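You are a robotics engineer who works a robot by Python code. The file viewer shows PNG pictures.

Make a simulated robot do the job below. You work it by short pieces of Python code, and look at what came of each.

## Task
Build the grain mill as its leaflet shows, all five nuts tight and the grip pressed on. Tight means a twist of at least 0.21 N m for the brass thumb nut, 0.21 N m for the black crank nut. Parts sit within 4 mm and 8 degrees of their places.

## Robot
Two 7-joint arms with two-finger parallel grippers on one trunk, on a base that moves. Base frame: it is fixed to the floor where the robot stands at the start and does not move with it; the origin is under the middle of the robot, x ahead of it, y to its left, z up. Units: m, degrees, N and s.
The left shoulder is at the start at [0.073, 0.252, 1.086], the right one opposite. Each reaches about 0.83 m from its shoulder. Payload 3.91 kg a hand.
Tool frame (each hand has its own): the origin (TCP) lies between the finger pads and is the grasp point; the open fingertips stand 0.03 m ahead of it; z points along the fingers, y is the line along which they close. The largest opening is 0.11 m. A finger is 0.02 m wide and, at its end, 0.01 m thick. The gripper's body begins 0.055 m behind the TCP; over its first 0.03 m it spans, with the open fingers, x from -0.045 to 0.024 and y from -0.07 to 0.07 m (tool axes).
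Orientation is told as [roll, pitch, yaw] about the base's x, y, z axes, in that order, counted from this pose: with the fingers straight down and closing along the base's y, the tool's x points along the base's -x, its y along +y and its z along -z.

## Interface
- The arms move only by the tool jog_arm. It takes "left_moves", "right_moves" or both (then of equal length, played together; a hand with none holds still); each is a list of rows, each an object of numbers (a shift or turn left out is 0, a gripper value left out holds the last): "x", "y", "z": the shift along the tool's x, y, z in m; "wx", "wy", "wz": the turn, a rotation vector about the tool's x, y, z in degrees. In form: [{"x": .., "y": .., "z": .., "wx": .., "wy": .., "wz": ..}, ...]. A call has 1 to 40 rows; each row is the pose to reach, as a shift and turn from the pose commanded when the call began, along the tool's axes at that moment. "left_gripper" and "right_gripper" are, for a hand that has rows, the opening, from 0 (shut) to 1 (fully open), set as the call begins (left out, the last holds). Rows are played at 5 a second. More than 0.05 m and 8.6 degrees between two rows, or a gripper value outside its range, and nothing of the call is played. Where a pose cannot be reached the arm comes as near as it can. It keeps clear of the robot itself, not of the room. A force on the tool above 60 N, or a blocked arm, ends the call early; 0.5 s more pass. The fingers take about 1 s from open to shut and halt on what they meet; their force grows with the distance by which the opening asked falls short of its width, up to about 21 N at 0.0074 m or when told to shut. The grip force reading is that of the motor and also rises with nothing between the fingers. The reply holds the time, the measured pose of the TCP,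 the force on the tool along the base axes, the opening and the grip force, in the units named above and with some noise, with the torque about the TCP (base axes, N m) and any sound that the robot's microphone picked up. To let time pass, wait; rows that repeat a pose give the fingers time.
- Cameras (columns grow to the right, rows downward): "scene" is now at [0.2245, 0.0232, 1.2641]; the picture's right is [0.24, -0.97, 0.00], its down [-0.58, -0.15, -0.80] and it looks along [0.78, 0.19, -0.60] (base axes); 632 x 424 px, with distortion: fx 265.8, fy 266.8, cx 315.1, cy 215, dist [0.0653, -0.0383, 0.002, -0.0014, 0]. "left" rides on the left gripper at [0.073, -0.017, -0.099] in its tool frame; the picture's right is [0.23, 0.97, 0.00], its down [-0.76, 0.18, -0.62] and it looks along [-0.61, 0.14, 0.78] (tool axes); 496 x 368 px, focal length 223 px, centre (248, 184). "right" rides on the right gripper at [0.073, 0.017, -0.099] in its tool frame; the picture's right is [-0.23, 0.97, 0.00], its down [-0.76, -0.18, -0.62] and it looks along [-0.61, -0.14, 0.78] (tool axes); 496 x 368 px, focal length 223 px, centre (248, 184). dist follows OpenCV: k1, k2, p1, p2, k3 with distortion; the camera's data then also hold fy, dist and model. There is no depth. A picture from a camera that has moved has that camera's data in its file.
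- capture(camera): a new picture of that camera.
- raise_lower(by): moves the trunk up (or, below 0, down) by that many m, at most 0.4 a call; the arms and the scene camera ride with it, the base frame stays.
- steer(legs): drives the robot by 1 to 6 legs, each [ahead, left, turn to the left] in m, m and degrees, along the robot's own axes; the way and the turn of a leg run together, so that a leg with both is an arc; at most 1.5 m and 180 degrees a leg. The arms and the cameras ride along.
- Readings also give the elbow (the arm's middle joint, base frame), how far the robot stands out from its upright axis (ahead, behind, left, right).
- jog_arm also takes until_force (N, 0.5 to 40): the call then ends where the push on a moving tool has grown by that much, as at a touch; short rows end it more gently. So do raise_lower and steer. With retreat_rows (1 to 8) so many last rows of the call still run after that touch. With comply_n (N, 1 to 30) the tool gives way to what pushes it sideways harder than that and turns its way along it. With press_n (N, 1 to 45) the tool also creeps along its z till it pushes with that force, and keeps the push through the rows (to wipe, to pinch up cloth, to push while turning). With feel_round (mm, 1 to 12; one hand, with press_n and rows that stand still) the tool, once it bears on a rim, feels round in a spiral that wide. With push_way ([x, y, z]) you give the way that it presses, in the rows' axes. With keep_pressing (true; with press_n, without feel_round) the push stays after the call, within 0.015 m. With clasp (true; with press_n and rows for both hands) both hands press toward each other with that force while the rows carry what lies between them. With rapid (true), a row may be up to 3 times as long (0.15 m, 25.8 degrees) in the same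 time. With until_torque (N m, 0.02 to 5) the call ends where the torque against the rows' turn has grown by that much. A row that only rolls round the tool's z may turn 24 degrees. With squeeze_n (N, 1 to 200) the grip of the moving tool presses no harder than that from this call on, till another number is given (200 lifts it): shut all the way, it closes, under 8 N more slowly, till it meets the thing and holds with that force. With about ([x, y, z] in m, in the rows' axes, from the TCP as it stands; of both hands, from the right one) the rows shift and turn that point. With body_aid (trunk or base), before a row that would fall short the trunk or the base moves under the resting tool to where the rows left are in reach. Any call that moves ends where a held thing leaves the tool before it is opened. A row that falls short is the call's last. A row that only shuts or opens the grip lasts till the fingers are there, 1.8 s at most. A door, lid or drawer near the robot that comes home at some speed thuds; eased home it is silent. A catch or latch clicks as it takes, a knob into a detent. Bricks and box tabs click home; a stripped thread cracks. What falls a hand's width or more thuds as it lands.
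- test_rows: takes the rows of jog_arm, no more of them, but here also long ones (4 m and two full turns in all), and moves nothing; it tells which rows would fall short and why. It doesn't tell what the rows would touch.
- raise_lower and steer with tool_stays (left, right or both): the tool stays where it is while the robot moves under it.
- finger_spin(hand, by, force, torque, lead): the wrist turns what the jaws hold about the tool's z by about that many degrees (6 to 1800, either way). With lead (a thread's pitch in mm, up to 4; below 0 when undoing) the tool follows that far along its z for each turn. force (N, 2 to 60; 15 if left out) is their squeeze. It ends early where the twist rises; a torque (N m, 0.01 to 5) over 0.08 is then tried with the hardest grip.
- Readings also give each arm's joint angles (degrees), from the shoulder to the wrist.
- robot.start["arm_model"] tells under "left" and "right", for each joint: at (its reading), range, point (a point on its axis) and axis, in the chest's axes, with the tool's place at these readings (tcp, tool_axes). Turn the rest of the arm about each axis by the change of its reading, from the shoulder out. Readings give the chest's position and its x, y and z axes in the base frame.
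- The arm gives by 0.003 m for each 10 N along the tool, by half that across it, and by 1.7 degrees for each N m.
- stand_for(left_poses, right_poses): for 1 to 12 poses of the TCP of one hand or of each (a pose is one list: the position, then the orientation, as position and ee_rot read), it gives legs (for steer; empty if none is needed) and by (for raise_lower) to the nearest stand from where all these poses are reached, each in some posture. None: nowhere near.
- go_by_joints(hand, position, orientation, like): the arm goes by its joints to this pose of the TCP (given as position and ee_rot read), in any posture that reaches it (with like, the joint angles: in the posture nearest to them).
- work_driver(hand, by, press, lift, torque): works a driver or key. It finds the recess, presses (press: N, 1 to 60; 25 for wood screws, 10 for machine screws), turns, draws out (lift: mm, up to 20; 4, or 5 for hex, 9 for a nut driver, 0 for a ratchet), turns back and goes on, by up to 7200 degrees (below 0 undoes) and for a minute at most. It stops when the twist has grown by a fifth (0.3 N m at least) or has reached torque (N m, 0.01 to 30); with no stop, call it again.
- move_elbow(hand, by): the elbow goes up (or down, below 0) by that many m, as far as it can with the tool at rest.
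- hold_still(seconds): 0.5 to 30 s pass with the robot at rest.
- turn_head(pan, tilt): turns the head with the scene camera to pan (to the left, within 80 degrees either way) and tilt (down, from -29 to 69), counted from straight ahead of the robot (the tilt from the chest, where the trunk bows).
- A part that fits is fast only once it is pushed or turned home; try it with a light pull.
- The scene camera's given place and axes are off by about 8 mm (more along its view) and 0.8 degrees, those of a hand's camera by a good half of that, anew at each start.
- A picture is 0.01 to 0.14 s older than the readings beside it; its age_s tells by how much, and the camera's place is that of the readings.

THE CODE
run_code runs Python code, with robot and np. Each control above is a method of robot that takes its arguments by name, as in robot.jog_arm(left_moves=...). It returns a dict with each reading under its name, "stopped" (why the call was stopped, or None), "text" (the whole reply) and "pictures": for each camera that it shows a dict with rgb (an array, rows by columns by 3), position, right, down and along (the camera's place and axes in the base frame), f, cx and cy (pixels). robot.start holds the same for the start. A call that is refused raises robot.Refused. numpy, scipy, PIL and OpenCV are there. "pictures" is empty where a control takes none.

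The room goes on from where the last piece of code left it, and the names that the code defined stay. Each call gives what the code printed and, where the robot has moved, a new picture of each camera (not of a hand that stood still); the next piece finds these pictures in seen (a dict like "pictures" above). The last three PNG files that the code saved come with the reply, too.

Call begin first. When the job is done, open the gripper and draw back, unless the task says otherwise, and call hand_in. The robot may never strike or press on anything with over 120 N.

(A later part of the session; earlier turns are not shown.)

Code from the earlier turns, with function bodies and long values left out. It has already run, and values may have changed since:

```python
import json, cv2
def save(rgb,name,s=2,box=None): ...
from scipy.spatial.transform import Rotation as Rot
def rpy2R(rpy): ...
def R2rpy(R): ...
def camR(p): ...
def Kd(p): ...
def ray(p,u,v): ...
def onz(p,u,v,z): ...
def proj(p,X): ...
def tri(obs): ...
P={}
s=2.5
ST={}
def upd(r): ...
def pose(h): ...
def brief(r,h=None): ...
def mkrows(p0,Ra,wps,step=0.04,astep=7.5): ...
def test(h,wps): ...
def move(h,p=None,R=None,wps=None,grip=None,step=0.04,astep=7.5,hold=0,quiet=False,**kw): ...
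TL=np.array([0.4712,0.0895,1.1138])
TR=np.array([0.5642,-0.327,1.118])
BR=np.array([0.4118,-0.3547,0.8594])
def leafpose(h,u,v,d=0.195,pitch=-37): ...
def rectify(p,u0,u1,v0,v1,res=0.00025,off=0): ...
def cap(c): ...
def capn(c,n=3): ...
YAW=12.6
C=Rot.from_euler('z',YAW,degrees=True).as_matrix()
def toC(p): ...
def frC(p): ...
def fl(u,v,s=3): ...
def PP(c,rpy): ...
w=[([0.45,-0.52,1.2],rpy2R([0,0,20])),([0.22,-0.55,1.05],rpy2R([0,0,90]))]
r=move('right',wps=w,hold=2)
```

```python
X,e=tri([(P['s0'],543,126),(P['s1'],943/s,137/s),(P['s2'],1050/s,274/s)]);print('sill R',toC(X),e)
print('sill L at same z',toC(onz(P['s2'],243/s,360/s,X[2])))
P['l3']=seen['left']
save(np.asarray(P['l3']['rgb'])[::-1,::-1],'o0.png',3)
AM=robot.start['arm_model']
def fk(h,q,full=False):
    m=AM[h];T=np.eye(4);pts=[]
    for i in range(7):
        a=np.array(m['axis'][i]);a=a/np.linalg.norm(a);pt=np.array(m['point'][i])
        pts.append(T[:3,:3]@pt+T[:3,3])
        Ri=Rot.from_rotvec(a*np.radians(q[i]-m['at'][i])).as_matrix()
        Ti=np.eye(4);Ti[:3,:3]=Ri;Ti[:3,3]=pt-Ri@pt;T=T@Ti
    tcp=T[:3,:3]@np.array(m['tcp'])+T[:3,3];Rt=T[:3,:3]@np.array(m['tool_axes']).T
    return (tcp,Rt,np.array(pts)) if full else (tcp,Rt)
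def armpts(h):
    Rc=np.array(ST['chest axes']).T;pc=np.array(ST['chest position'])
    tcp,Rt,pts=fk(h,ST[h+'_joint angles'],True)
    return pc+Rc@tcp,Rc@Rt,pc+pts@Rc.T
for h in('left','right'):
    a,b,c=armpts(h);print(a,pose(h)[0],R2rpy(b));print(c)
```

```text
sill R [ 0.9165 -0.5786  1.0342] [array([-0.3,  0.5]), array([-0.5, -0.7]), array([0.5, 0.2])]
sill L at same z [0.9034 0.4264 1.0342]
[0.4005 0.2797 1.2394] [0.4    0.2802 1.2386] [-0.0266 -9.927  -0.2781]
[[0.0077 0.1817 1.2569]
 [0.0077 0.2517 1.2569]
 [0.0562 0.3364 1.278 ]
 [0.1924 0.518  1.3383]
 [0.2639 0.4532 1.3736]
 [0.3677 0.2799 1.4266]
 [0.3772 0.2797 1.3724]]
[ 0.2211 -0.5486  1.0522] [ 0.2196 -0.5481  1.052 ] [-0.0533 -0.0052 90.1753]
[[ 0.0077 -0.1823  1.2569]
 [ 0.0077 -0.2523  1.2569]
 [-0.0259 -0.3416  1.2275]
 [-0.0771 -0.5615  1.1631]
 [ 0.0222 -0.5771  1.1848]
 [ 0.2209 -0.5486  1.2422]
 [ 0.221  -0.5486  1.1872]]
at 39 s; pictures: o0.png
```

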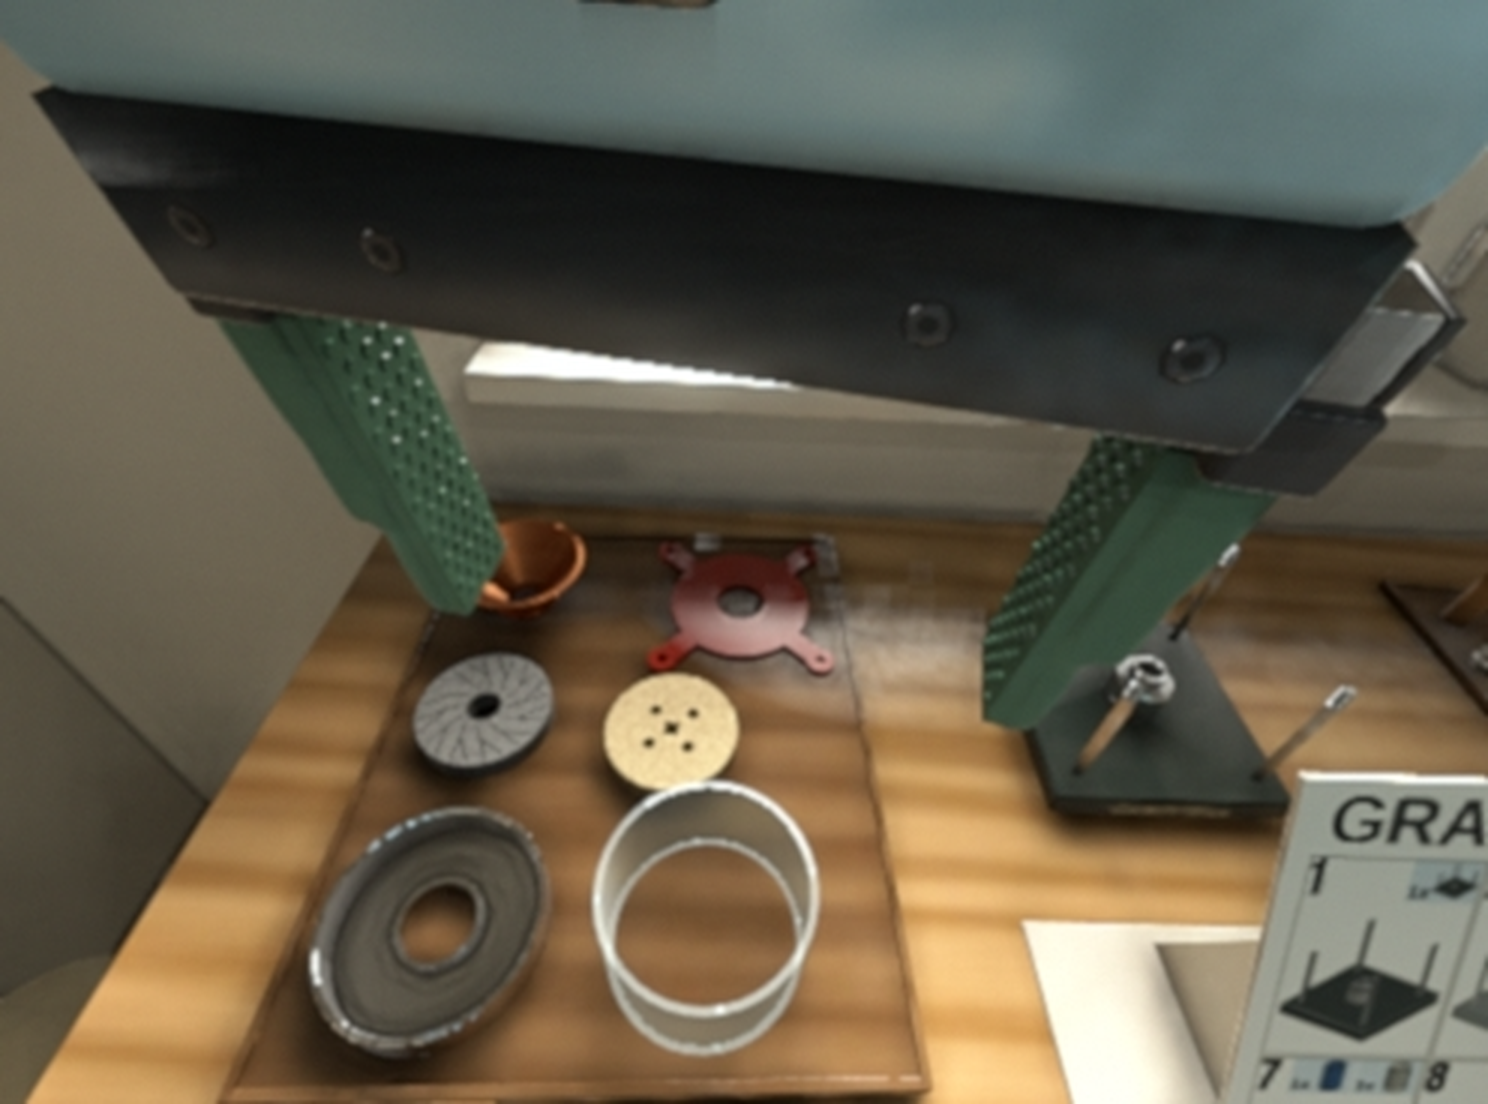

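```python
r=move('right',wps=[([0.28,-0.45,1.15],rpy2R([0,0,40])),([0.30,-0.38,1.2],rpy2R([0,-10,10]))])
ims=[]
for pan in (-78,78):
    upd(robot.turn_head(pan=pan,tilt=40));ims.append(np.asarray(cap('scene')['rgb']))
save(np.vstack(ims),'o0.png',1.6)
upd(robot.turn_head(pan=20,tilt=40));
```

```text
right p [0.301, -0.38, 1.1967] rot [0.2, -10.1, 9.6] F [-0.2, -0.5, 0.0] M [-0.03, 0.0, 0.02] w 0.11 gf 0.1 elb [0.0514, -0.5819, 1.2861] q [-30.0, 94.3, 63.5, 131.0, 103.6, -98.3, 36.3]
  right joints allow a turn about the tool's z of: [130.0, -200.0]
at 48 s; pictures: scene, right, o0.png
```

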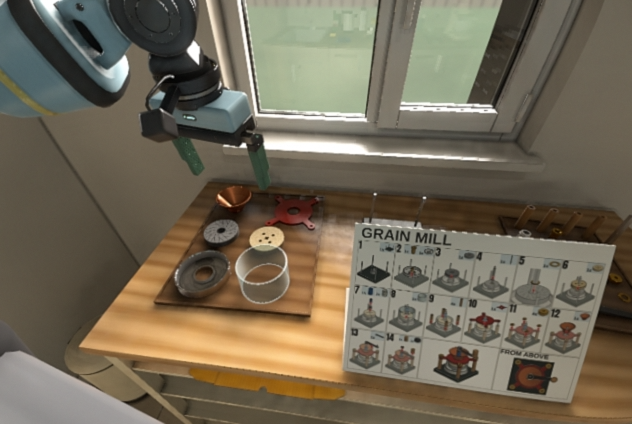

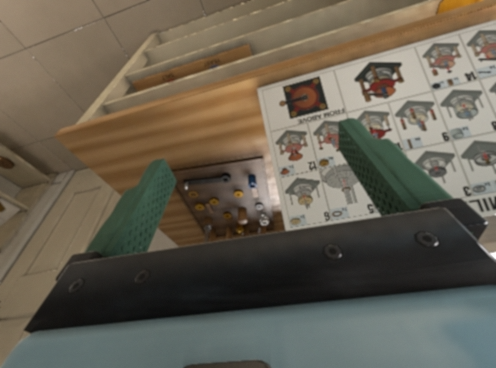

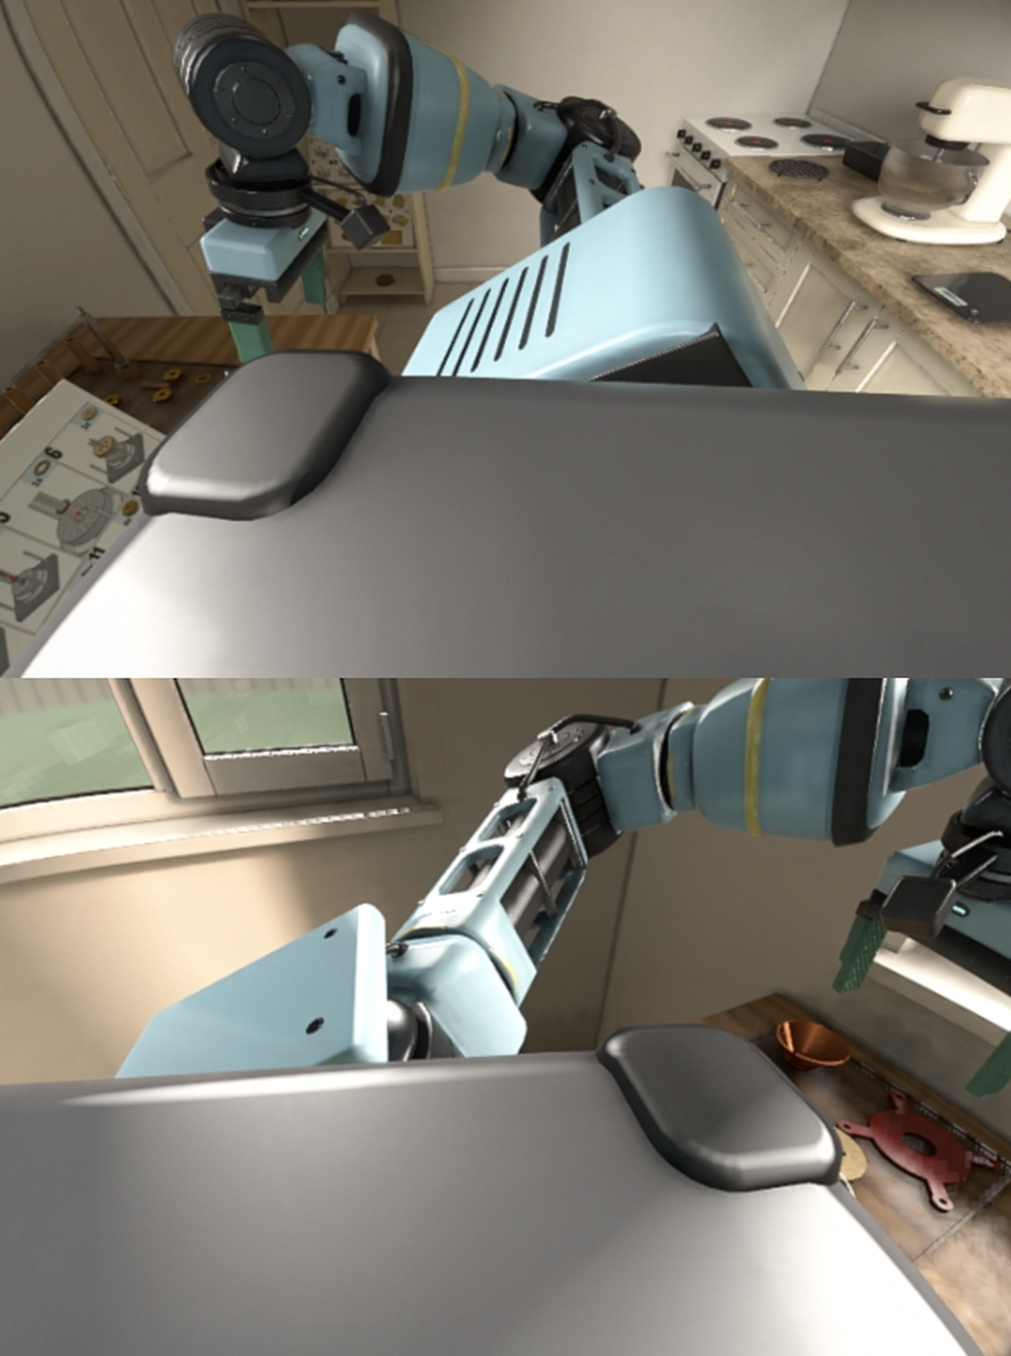

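```python
upd(robot.turn_head(pan=-78,tilt=40));q=cap('scene')
for u,v in((730,160),(985,395),(675,130)): print(toC(onz(q,u/1.6,v/1.6,0.90)),toC(onz(q,u/1.6,v/1.6,0.95)))
print('far wall floor',toC(onz(q,480/1.6,283/1.6,0.0)),'shelf',toC(onz(q,430/1.6,305/1.6,0.0)))
upd(robot.turn_head(pan=40,tilt=38))
w=[([0.30,-0.30,1.15],rpy2R([0,-50,10])),([0.36,-0.27,1.2],rpy2R([0,-80,0]))]
print(test('right',w)['text'])
r=move('right',wps=w)
r=upd(robot.move_elbow(hand='right',by=-0.25));brief(r,'right');print(r['stands out'])
```

```text
[-0.8974 -1.8702  0.9   ] [-0.8133 -1.7067  0.95  ]
[-0.8158 -0.6042  0.9   ] [-0.7392 -0.5574  0.95  ]
[-0.823  -2.3258  0.9   ] [-0.7457 -2.1203  0.95  ]
far wall floor [ 0.1463 -2.4262  0.    ] shelf [ 0.4337 -2.1843  0.    ]
right hand would fall short: row 2, 3, 4, 5, 6 (row 2: joint 4 at its end (1 is at the shoulder); short by 0.025 m and 11.0 degrees; the last pose is in reach with the trunk moved by -0.3 m; with body_aid the robot looks for a place from which the rows are in reach)
right p [0.3032, -0.3474, 1.1781] rot [-0.1, -26.5, 10.0] F [0.1, 0.0, -0.4] M [0.03, 0.01, 0.03] w 0.11 gf 0.0 elb [0.0257, -0.5838, 1.2587] q [-29.8, 87.7, 62.2, 144.0, 90.5, -86.2, 42.9]
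  right hand out of reach, approached as far as the arm can: row 3 (row 3: joint 4 at its end (1 is at the shoulder); short by 0.009 m and 4.0 degrees) | right joints allow a turn about the tool's z of: [130.0, -210.0]
right p [0.3027, -0.3477, 1.178] rot [-0.1, -26.4, 10.0] F [-0.2, 0.0, 0.5] M [0.01, 0.0, 0.01] w 0.11 gf 0.0 elb [0.1029, -0.5464, 1.1329] q [33.9, 61.7, 10.3, 143.8, 83.2, -115.1, 41.1]
  right hand out of reach, approached as far as the arm can: row 1
[0.434, 0.28, 0.586, 0.628]
at 56 s; pictures: scene, right
```

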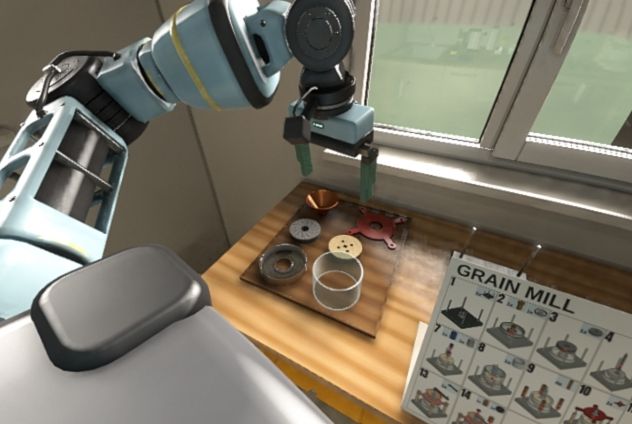

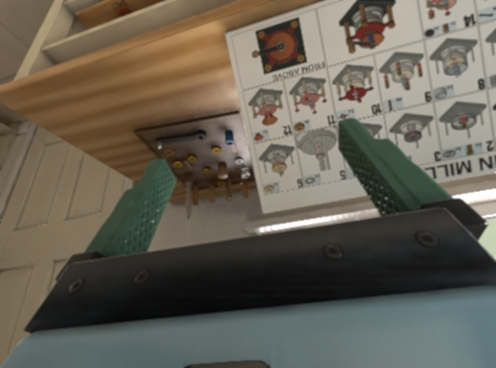

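```python
def Rz(a): return Rot.from_euler('z',a,degrees=True).as_matrix()
def move(h,p=None,R=None,wps=None,grip=None,step=0.04,astep=7.5,hold=0,quiet=False,check=True,**kw):
    p0,Ra=pose(h)
    if wps is None: wps=[(p0 if p is None else p, Ra if R is None else R)]
    rows=mkrows(p0,Ra,wps,step,astep)
    if check:
        t=robot.test_rows(**{h+'_moves':rows[:40]})['text']
        if 'every row is in reach' not in t: raise RuntimeError(t)
    rows+= [rows[-1]]*hold
    assert len(rows)<=40,len(rows)
    a={h+'_moves':rows}
    if grip is not None: a[h+'_gripper']=grip
    r=upd(robot.jog_arm(**a,**kw))
    if not quiet or r.get('stopped'): brief(r,h)
    return r
def base():
    x,y,a=ST['robot x, y, heading'];c=toC([x,y,0]);return c[0],c[1],a-YAW
def drive(X=None,Y=None,head=None,turn_first=False,**kw):
    x,y,a=base();X=x if X is None else X;Y=y if Y is None else Y;head=a if head is None else head
    legs=[]
    d=Rz(-(head if turn_first else a))@np.array([X-x,Y-y,0])
    if np.linalg.norm(d)>0.004: legs.append([float(d[0]),float(d[1]),0.])
    if abs(head-a)>0.7:
        legs.insert(0 if turn_first else len(legs),[0.,0.,float(head-a)])
    if not legs: return
    r=upd(robot.steer(legs=legs,**kw));print('base',np.round(base(),4),'stopped',r['stopped'],r['stands out'],r['chest position'])
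    extra=[l for l in r['text'].split('\n') if not l.startswith(('t:','left_','right_','trunk travel','robot x','stands out','chest ','head pan'))]
    if extra: print(extra)
    return r
r=move('right',[0.38,-0.30,1.2],rpy2R([0,-10,10]))
r=move('left',[0.30,0.42,1.27],rpy2R([0,-10,40]))
r=drive(0.02,0.05,-60)
brief(r)
```

```text
right p [0.3806, -0.299, 1.2] rot [0.0, -10.1, 10.1] F [-0.4, 0.8, 0.3] M [0.0, 0.02, 0.02] w 0.11 gf 0.2 elb [0.206, -0.5207, 1.2211] q [81.3, 56.9, -44.0, 120.5, 90.1, -115.8, 48.3]
  right joints allow a turn about the tool's z of: [120.0, -220.0]
left p [0.2992, 0.42, 1.2684] rot [-0.5, -10.0, 40.0] F [0.4, 0.1, 1.3] M [-0.02, 0.0, 0.01] w 0.1098 gf 0.1 elb [0.0687, 0.5753, 1.3061] q [130.5, 81.2, -87.4, 121.5, 104.1, -115.4, 81.7]
  left joints allow a turn about the tool's z of: [250.0, -90.0]
base [  0.0162   0.0512 -60.    ] stopped None [0.417, 0.28, 0.644, 0.599] [-0.0052, 0.0619, 1.2628]
left p [0.5182, 0.1147, 1.2695] rot [-0.4, -9.9, -7.3] F [0.0, 0.2, 1.0] M [-0.02, 0.0, 0.05] w 0.1098 gf 0.1 elb [0.4769, 0.3872, 1.3057] q [130.5, 81.1, -87.4, 121.5, 104.1, -115.4, 81.7]
right p [0.0451, -0.4323, 1.2004] rot [-0.1, -10.0, -37.2] F [0.3, -1.2, 0.2] M [-0.01, 0.0, -0.02] w 0.11 gf 0.1 elb [-0.2356, -0.4501, 1.2224] q [80.3, 56.9, -44.5, 120.1, 89.6, -115.2, 47.8]
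at 63 s; pictures: scene, right, left
```

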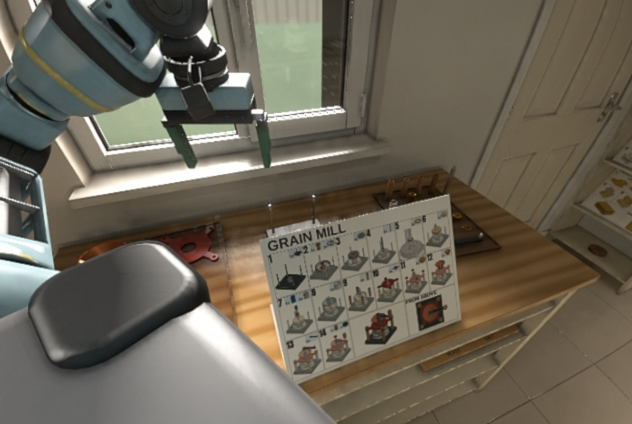

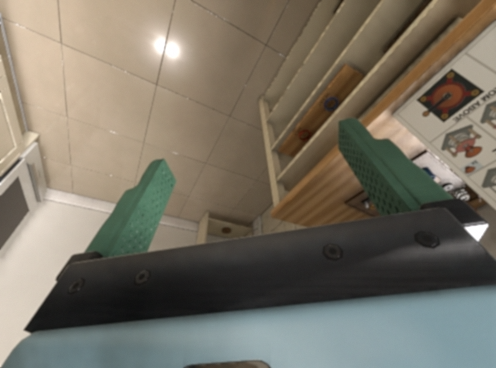

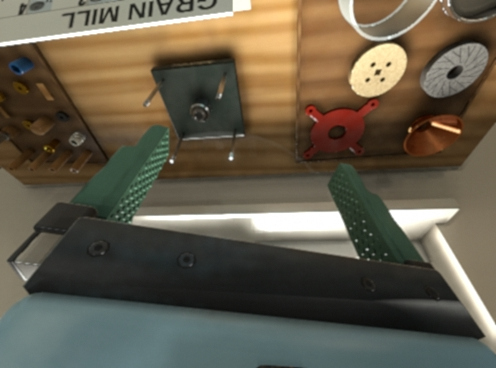

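```python
def pose(h): return C.T@np.array(ST[h+'_position'],float),C.T@rpy2R(ST[h+'_ee_rot'])
def force(r,h,mean=True):
    k=h+'_mean force'
    return C.T@np.array(r[k] if (mean and k in r) else r[h+'_contact_force'],float)
def brief(r,h=None):
    for hh in ([h] if h else ['left','right']):
        p,R=pose(hh)
        print(hh,'p',np.round(p,4),'rot',np.round(R2rpy(R),1),'F',np.round(force(r,hh),1),'M',np.round(C.T@np.array(r[hh+'_moment']),2),'w',r[hh+'_gripper_width'],'gf',r[hh+'_gripper_force'],'elb',np.round(toC(r[hh+'_elbow']),2),'q',np.round(r[hh+'_joint angles']).astype(int))
    if r.get('stopped'): print('STOPPED:',r['stopped'])
    extra=[l for l in r['text'].split('\n') if not l.startswith(('t:','left_','right_','trunk travel','robot x','stands out','chest ','head pan'))]
    if extra: print('  '+' | '.join(extra))
CAL={'left':np.zeros(6),'right':np.zeros(6),'scene':np.zeros(6)}
def applycal(q,cal=None):
    cal=CAL[q['name']] if cal is None else cal
    Rr=q['R_raw']@Rot.from_rotvec(cal[3:6]).as_matrix()
    q['position']=q['p_raw']+q['R_raw']@cal[:3];q['right'],q['down'],q['along']=Rr.T
    return q
def conv(p,name):
    q=dict(p);q['name']=name;q['p_raw']=C.T@np.array(p['position'])
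    U,S_,Vt=np.linalg.svd(camR(p));q['R_raw']=C.T@(U@Vt);q['rgb']=np.asarray(p['rgb'],np.float32)
    return applycal(q)
def cap(c,n=1):
    ps=[conv(robot.capture(camera=c)['pictures'][c],c) for i in range(n)]
    q=ps[-1]
    if n>1:
        q['rgb']=np.mean([x['rgb'] for x in ps],0);q['p_raw']=np.mean([x['p_raw'] for x in ps],0)
        U,S_,Vt=np.linalg.svd(np.mean([x['R_raw'] for x in ps],0));q['R_raw']=U@Vt;applycal(q)
    if c!='scene': q['tool']=pose(c)
    return q
def crop(q,X,half=40,s=8,marks=None,gain=1.0,gamma=1.0):
    # upright (flipped for hand cameras) crop about a 3D point or a pixel
    uv=proj(q,X) if len(X)==3 else np.array(X,float)
    n=int(2*half*s);g=(np.arange(n)+0.5)/s-half
    sg=1 if q['name']=='scene' else -1
    U,V=np.meshgrid(uv[0]+sg*g,uv[1]+sg*g)
    im=cv2.remap(q['rgb'].astype(np.float32),U.astype(np.float32),V.astype(np.float32),cv2.INTER_CUBIC)
    im=(np.clip(im*gain/255,0,1)**gamma*255).astype(np.uint8).copy()
    if marks is not None:
        for m in np.atleast_2d(proj(q,marks)):
            a=(sg*(m-uv)+half)*s-0.5
            if np.all(np.abs(a)<1e4): cv2.circle(im,(int(round(a[0])),int(round(a[1]))),1,(0,255,0),-1)
    return im
def grid(ims,cols):
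    ims=list(ims)
    while len(ims)%cols: ims.append(np.zeros_like(ims[0]))
    return np.vstack([np.hstack(ims[i:i+cols]) for i in range(0,len(ims),cols)])
def flip(q,s=3,gamma=1.0): 
    im=(np.clip(q['rgb'][::-1,::-1]/255,0,1)**gamma*255).astype(np.uint8)
    return cv2.resize(im,None,fx=s,fy=s,interpolation=cv2.INTER_CUBIC)
r=move('left',wps=[([0.62,-0.10,1.2],rpy2R([0,0,0])),([0.70,-0.157,1.05],rpy2R([0,0,0]))],hold=2)
P['b0']=cap('left',3)
save(flip(P['b0'],3,0.7),'o0.png',1)
```

```text
left p [ 0.7004 -0.1545  1.0507] rot [ 0.1 -0.3  0.1] F [-0.1 -0.3 -0.5] M [-0.04  0.02 -0.01] w 0.1098 gf 0.1 elb [0.57 0.12 1.27] q [ 101   56 -100   67   95  -84   70]
  left joints allow a turn about the tool's z of: [240.0, -100.0]
at 66 s; pictures: scene, left, o0.png
```

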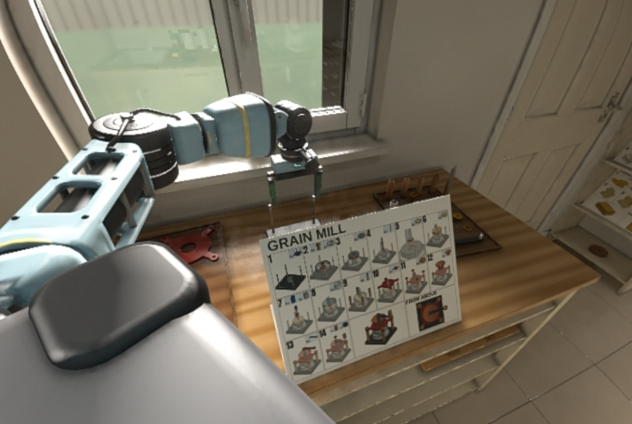

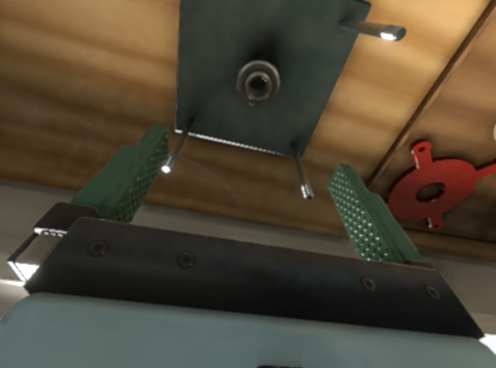

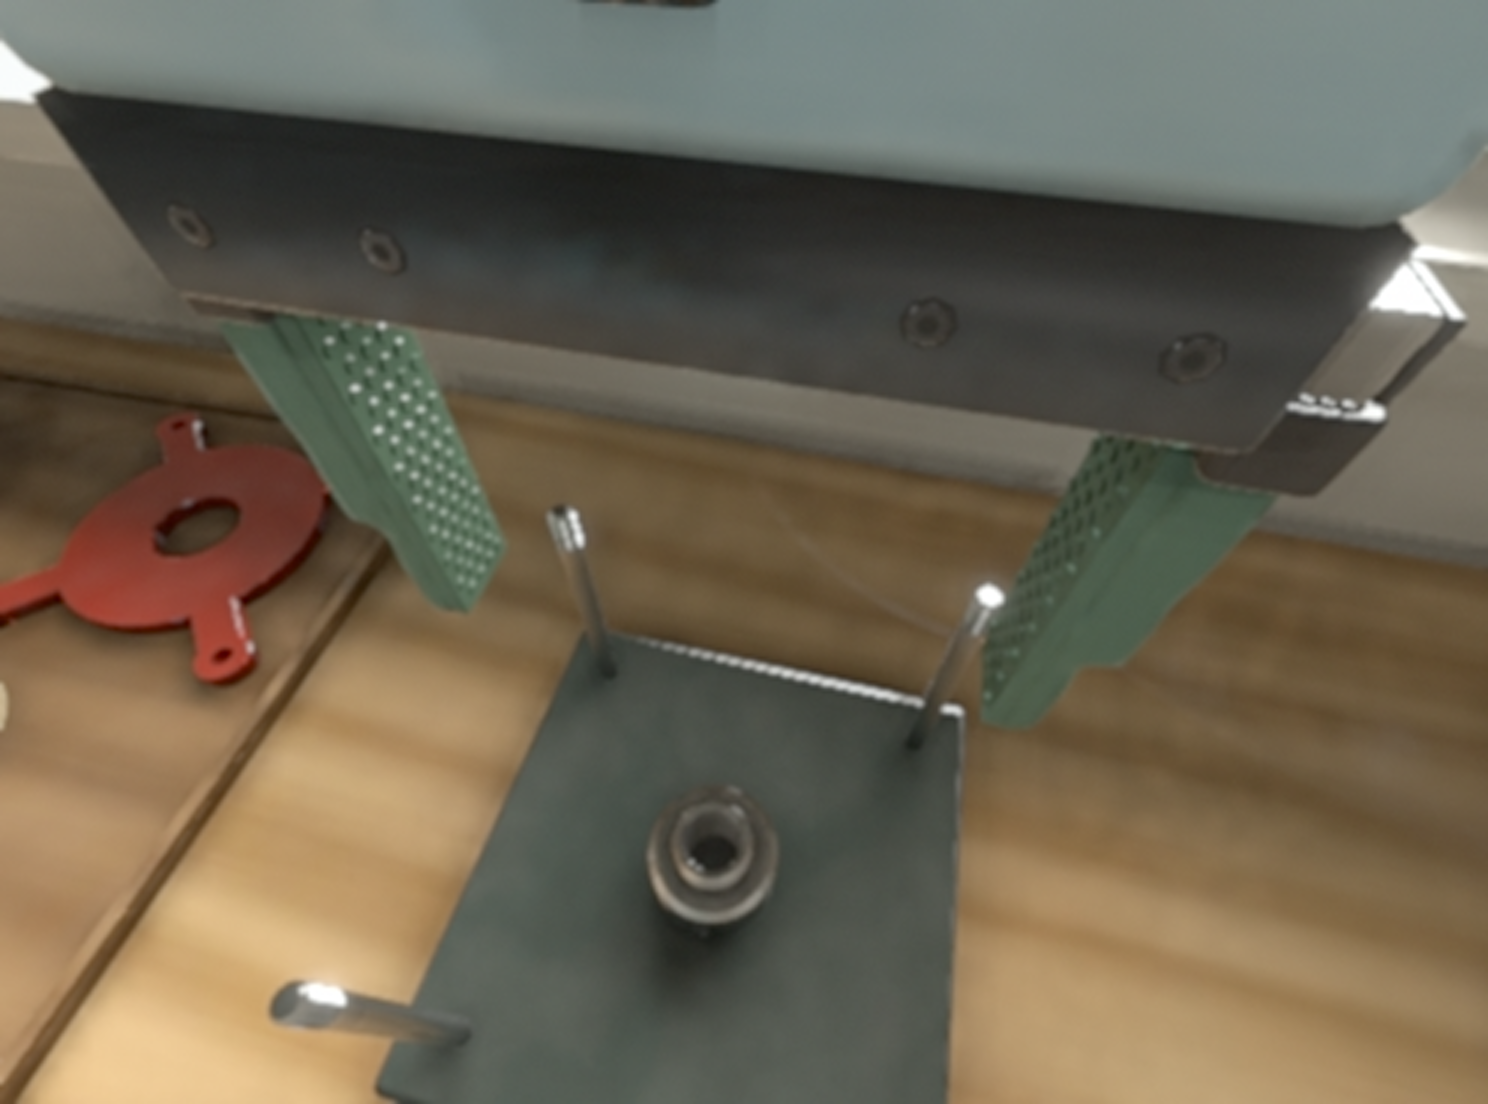

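```python
B=onz(P['b0'],*fl(712,842),0.91);print(B)
r=move('left',[0.69,-0.157,0.975],rpy2R([0,0,0]),hold=2)
P['b1']=cap('left',4)
r=move('left',[0.655,-0.157,0.965],rpy2R([0,-15,0]),hold=2)
P['b2']=cap('left',4)
save(grid([crop(P[k],[0.70,-0.157,0.895],50,7,gamma=0.7) for k in('b1','b2')],2),'o0.png',1)
```

```text
[ 0.688  -0.1458  0.91  ]
left p [ 0.6893 -0.1584  0.975 ] rot [-0.2 -0.1  0.2] F [ 0.4 -0.1 -0.7] M [0. 0. 0.] w 0.1098 gf 0.1 elb [0.56 0.11 1.24] q [  94   55 -102   66   94  -75   71]
  left joints allow a turn about the tool's z of: [240.0, -100.0]
left p [ 0.6555 -0.1574  0.9655] rot [  0.  -14.6  -0.3] F [-0.1  0.1 -0.1] M [0.05 0.03 0.02] w 0.1098 gf 0.0 elb [0.57 0.13 1.24] q [  96   58 -107   86   75  -72   93]
  left joints allow a turn about the tool's z of: [260.0, -80.0]
at 68 s; pictures: scene, left, o0.png
```

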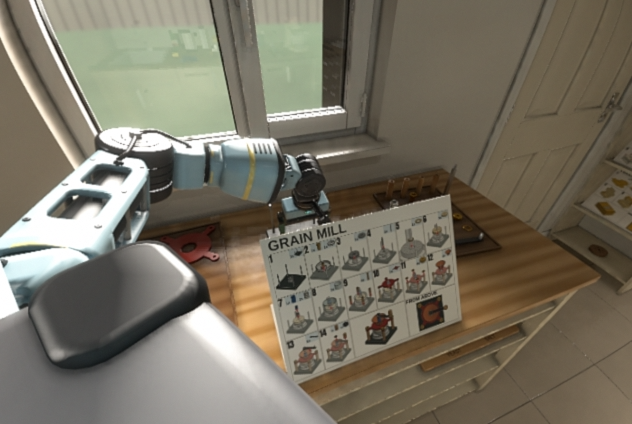

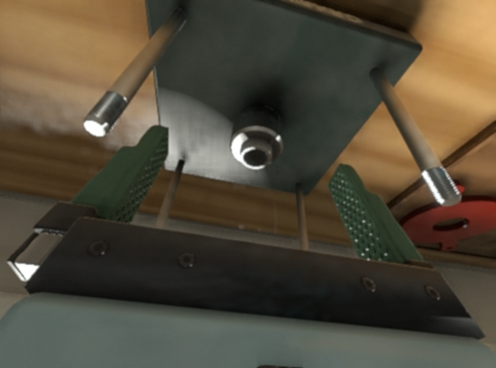

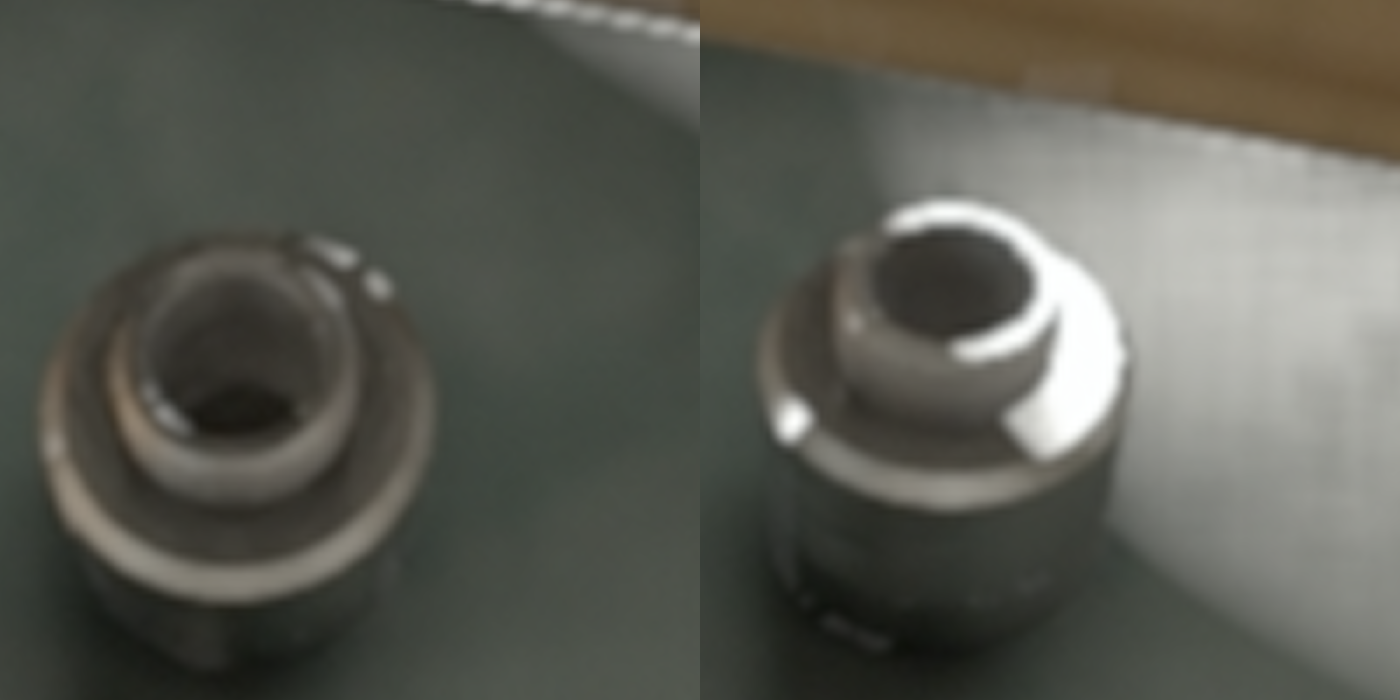

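```python
r=move('left',wps=[([0.665,-0.157,1.0],rpy2R([0,-5,0])),([0.68,-0.157,1.07],rpy2R([0,0,0])),([0.66,0.0,1.09],rpy2R([0,0,0])),([0.655,0.235,1.03],rpy2R([0,0,0]))],hold=2,quiet=True)
T0=np.array([0.655,0.235,0.865])
CV=[]
def viewpose(T,yaw,pitch,roll,dist,dx=0,dy=0):
    R=Rz(yaw)@rpy2R([roll,pitch,0]); return T-R@np.array([dx,dy,dist]),R
specs=[(0,0,0,0.14,0,0),(0,-20,0,0.14,-0.03,0.03),(-45,0,10,0.13,0,-0.04),(-90,0,0,0.13,0,0),(-130,10,0,0.14,0,0.03),(-90,15,-10,0.2,0.0,0.0),(-30,20,0,0.16,0.0,0.0),(20,10,-15,0.14,0.0,-0.05),(45,0,0,0.125,-0.03,0.0),(80,0,0,0.14,0,0.04),(60,-15,0,0.2,-0.03,0.0),(0,0,0,0.22,-0.05,0.0)]
for sp in specs:
    p,R=viewpose(T0,*sp)
    try: r=move('left',p,R,hold=3,quiet=True)
    except RuntimeError as e: print(sp,str(e)[:150]);continue
    print(sp,np.round(pose('left')[0],3),np.round(toC(r['left_elbow']),2))
    CV.append(cap('left',3))
save(grid([flip(q,1) for q in CV],3),'o0.png',1)
```

```text
(0, 0, 0, 0.14, 0, 0) [0.656 0.235 1.004] [0.43 0.44 1.23]
(0, -20, 0, 0.14, -0.03, 0.03) [0.58  0.204 0.988] [0.37 0.47 1.22]
(-45, 0, 10, 0.13, 0, -0.04) [0.667 0.248 0.999] [0.44 0.44 1.26]
(-90, 0, 0, 0.13, 0, 0) [0.654 0.236 0.995] [0.44 0.44 1.26]
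(-130, 10, 0, 0.14, 0, 0.03) [0.617 0.235 1.002] [0.42 0.45 1.27]
(-90, 15, -10, 0.2, 0.0, 0.0) [0.689 0.182 1.057] [0.51 0.36 1.26]
(-30, 20, 0, 0.16, 0.0, 0.0) [0.703 0.209 1.015] [0.51 0.36 1.26]
(20, 10, -15, 0.14, 0.0, -0.05) [0.645 0.321 0.986] [0.38 0.47 1.26]
(45, 0, 0, 0.125, -0.03, 0.0) [0.634 0.216 0.989] [0.44 0.43 1.29]
(80, 0, 0, 0.14, 0, 0.04) [0.694 0.227 1.005] [0.46 0.41 1.28]
(60, -15, 0, 0.2, -0.03, 0.0) [0.614 0.164 1.051] [0.47 0.4  1.29]
(0, 0, 0, 0.22, -0.05, 0.0) [0.606 0.236 1.084] [0.4  0.46 1.29]
at 94 s; pictures: scene, left, o0.png
```

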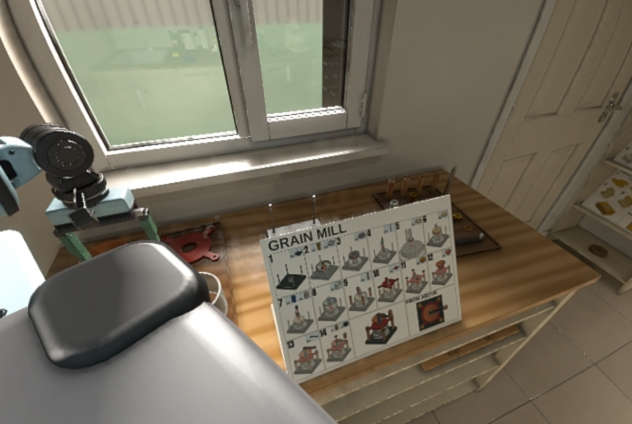

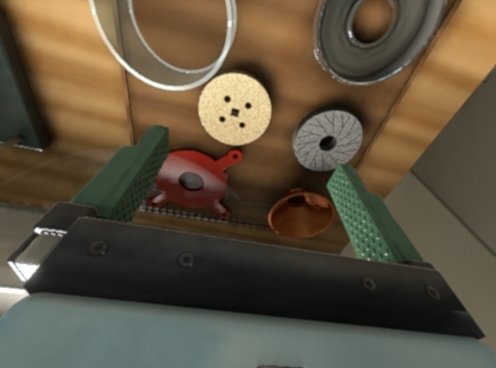

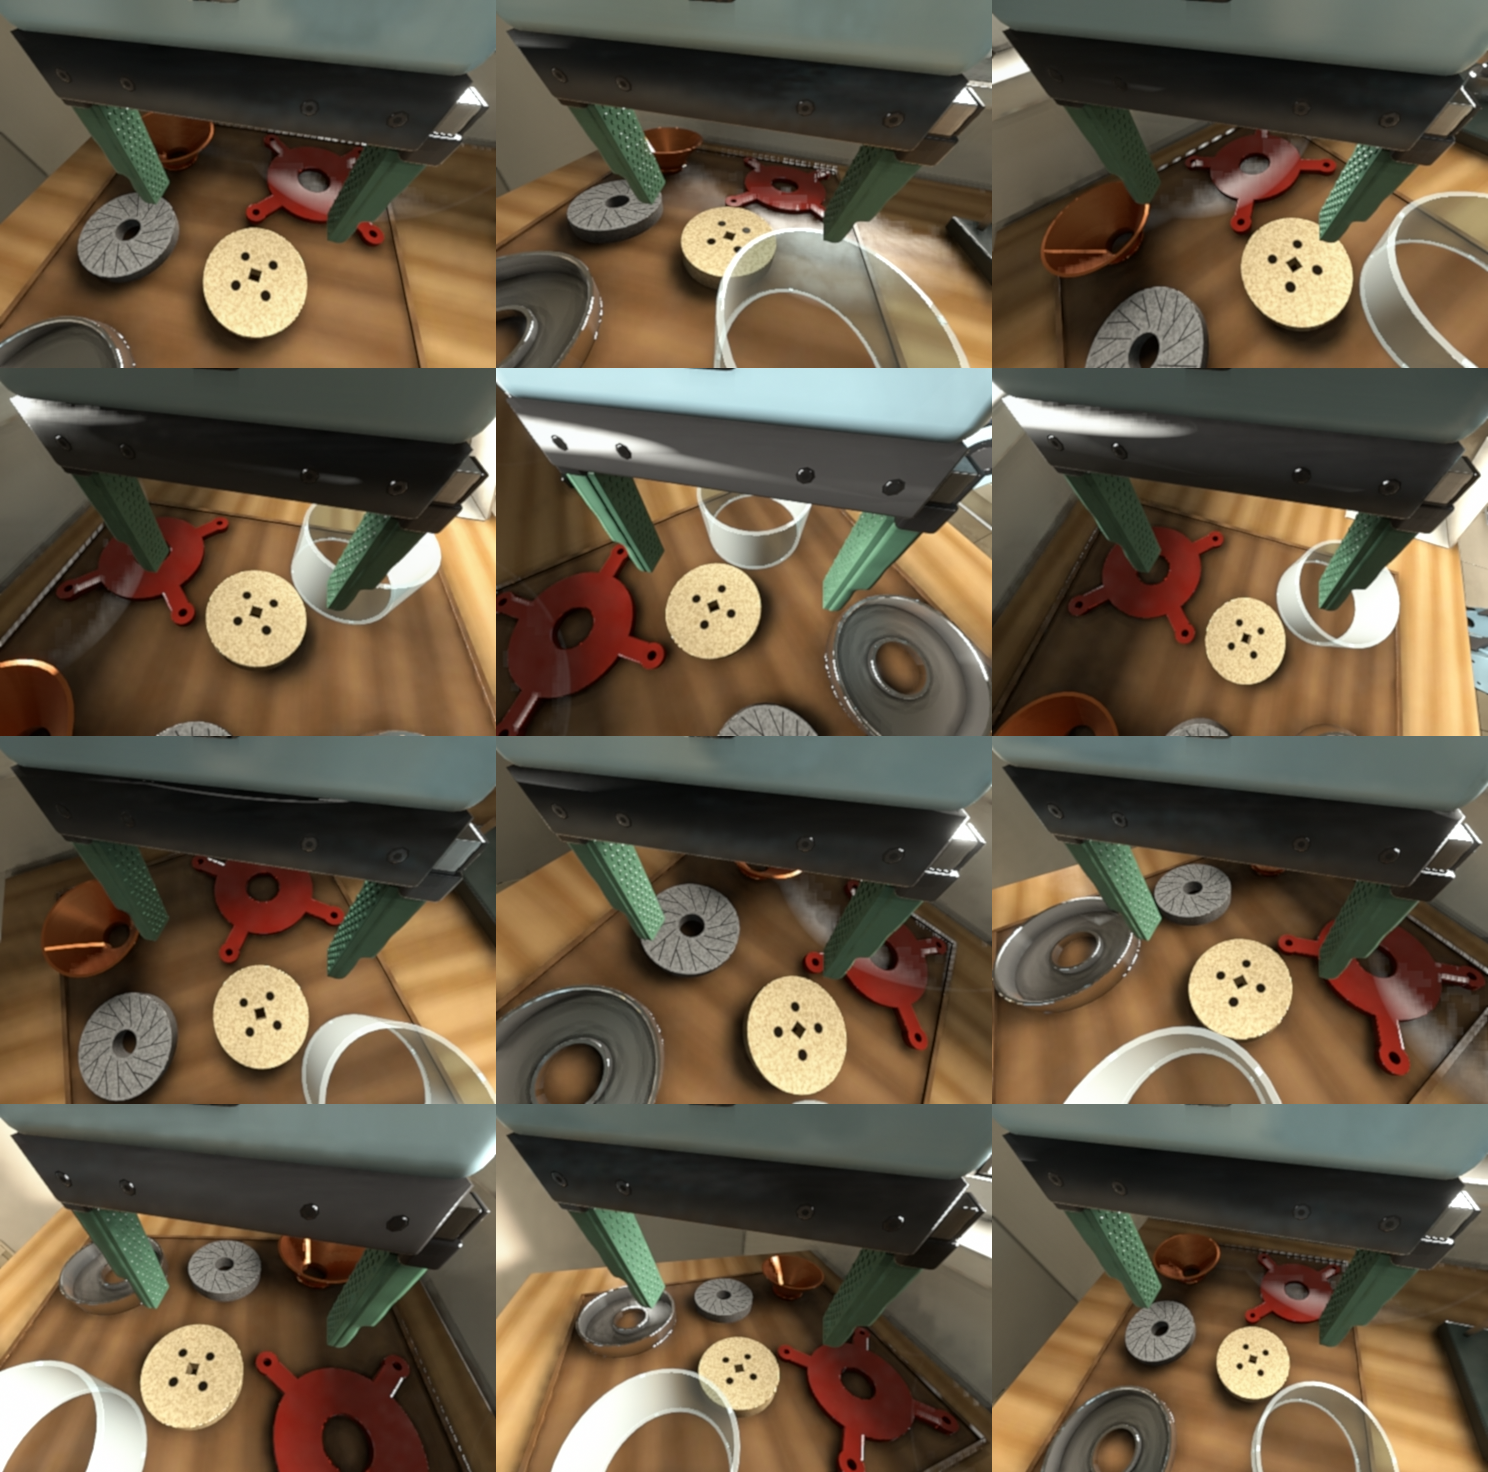

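```python
from scipy import ndimage as ndi
from scipy.optimize import least_squares
def ortho(q,c,z,half=0.06,res=0.0002):
    n=int(round(2*half/res));g=(np.arange(n)+0.5)*res-half
    # picture up = +X, picture right = -Y
    XX,YY=np.meshgrid(c[0]-g,c[1]-g,indexing='ij')
    X=np.stack([XX,YY,np.full_like(XX,z)],-1).reshape(-1,3)
    cc=(X-q['position'])@camR(q)
    if q['name']=='scene': uv=proj(q,X)
    else: uv=np.stack([q['f']*cc[:,0]/cc[:,2]+q['cx'],q['f']*cc[:,1]/cc[:,2]+q['cy']],1)
    uv[cc[:,2]<0.01]=-1e3
    uv=uv.reshape(n,n,2).astype(np.float32)
    return cv2.remap(q['rgb'],uv[...,0],uv[...,1],cv2.INTER_CUBIC)
def o2w(c,z,half,res,col,row): return np.array([c[0]+half-(row+0.5)*res,c[1]+half-(col+0.5)*res,z])
def u8(im,gamma=1.0,gain=1.0): return (np.clip(im*gain/255,0,1)**gamma*255).astype(np.uint8)
obs=[];ims=[]
for i,q in enumerate(CV):
    im=ortho(q,T0,0.865,0.06,0.0003);g=im.mean(2)
    ims.append(u8(im))
    m=ndi.binary_opening((im[...,0]>170)&(im[...,1]>140)&(im[...,2]<im[...,0]-25),iterations=2)
    lab,n=ndi.label(m);k=np.argmax(ndi.sum(m,lab,range(1,n+1)))+1;m=lab==k
    fillm=ndi.binary_fill_holes(m);hl,n=ndi.label(fillm&~m);pts=[]
    for j in range(1,n+1):
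        a=hl==j
        if a.sum()<250: continue
        a2=ndi.binary_dilation(a,iterations=3);lo=np.percentile(g[a],20);hi=np.median(g[m])
        w=np.clip(((hi*0.75+lo*0.25)-g)/(0.5*(hi-lo)),0,1)*a2
        rr,cc=ndi.center_of_mass(w);pts.append(o2w(T0,0.865,0.06,0.0003,cc,rr))
    pts=np.array(pts)
    if len(pts)!=5: print(i,'n',len(pts));continue
    c=pts.mean(0);d=pts-c;o=np.argsort(np.linalg.norm(d,axis=1));rest=o[1:]
    ang=(np.degrees(np.arctan2(d[rest,1],d[rest,0]))+360)%360;rest=rest[np.argsort(ang)]
    print(i,c,np.sort(ang).round(0))
    for j,k in enumerate(rest): obs.append((i,j,proj(q,pts[k])))
save(grid(ims,4),'o0.png',0.9)
def fitcal(views,obs,X0,prior=(0.004,0.004,0.005,0.006,0.006,0.006)):
    def res(x):
        cal=x[:6];X=x[6:].reshape(-1,3);out=[]
        qs={i:applycal(dict(views[i]),cal) for i in set(o[0] for o in obs)}
        for i,j,uv in obs: out+=list(proj(qs[i],X[j])-uv)
        return np.r_[out,0.3*cal/np.array(prior)]
    s_=least_squares(res,np.r_[np.zeros(6),np.ravel(X0)],x_scale=0.001,loss='soft_l1',f_scale=0.4)
    cov=np.linalg.inv(s_.jac.T@s_.jac)*0.3**2
    return s_,np.sqrt(np.diag(cov))
s_,sd=fitcal(CV,obs,[T0]*4)
print(s_.x[:6],sd[:6]);print(s_.x[6:].reshape(-1,3));print(np.round(s_.fun[:-6].reshape(-1,8),2))
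```

```text
0 [0.6524 0.2249 0.865 ] [ 40. 130. 220. 310.]
1 n 4
2 [0.6544 0.2179 0.865 ] [ 40. 130. 220. 310.]
3 [0.6509 0.2098 0.865 ] [ 40. 130. 220. 310.]
4 [0.6467 0.2094 0.865 ] [ 40. 130. 220. 310.]
5 [0.6491 0.2155 0.865 ] [ 41. 131. 220. 310.]
6 [0.6495 0.2234 0.865 ] [ 41. 130. 220. 310.]
7 [0.6496 0.2209 0.865 ] [ 40. 130. 220. 310.]
8 [0.6454 0.2327 0.865 ] [ 40. 130. 220. 310.]
9 [0.635  0.2287 0.865 ] [ 41. 131. 220. 310.]
10 [0.6438 0.234  0.865 ] [ 41. 130. 221. 310.]
11 [0.6524 0.2271 0.865 ] [ 40. 130. 220. 310.]
[-0.0019 -0.0061 -0.0019 -0.0064 -0.0133  0.0034] [0.0007 0.0007 0.0009 0.0022 0.0025 0.002 ]
[[0.6599 0.2332 0.8786]
 [0.631  0.2358 0.8785]
 [0.6283 0.2067 0.8784]
 [0.6573 0.2041 0.8786]]
[[ 1.05 -0.19  1.09 -0.13  1.01 -0.14  1.03 -0.2 ]
 [-0.53  1.15 -0.64  1.43 -0.51  1.4  -0.45  1.13]
 [-0.13 -0.1  -0.21 -0.13 -0.13 -0.16 -0.14 -0.15]
 [ 0.39  0.33  0.43  0.23  0.37  0.13  0.35  0.22]
 [-0.08 -0.9  -0.12 -1.05 -0.15 -0.88 -0.16 -0.72]
 [ 0.2  -0.    0.16 -0.02  0.16  0.08  0.2   0.06]
 [ 1.03  0.07  0.99  0.1   0.88 -0.09  0.9  -0.05]
 [-1.07 -0.42 -1.2  -0.44 -1.37 -0.35 -1.23 -0.36]
 [-0.18 -0.08 -0.18 -0.12 -0.14 -0.09 -0.15 -0.07]
 [ 0.13  0.43  0.14  0.37  0.09  0.53  0.04  0.54]
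 [-0.21  0.07 -0.27  0.15 -0.29  0.12 -0.25  0.09]]
at 94 s; pictures: o0.png
```

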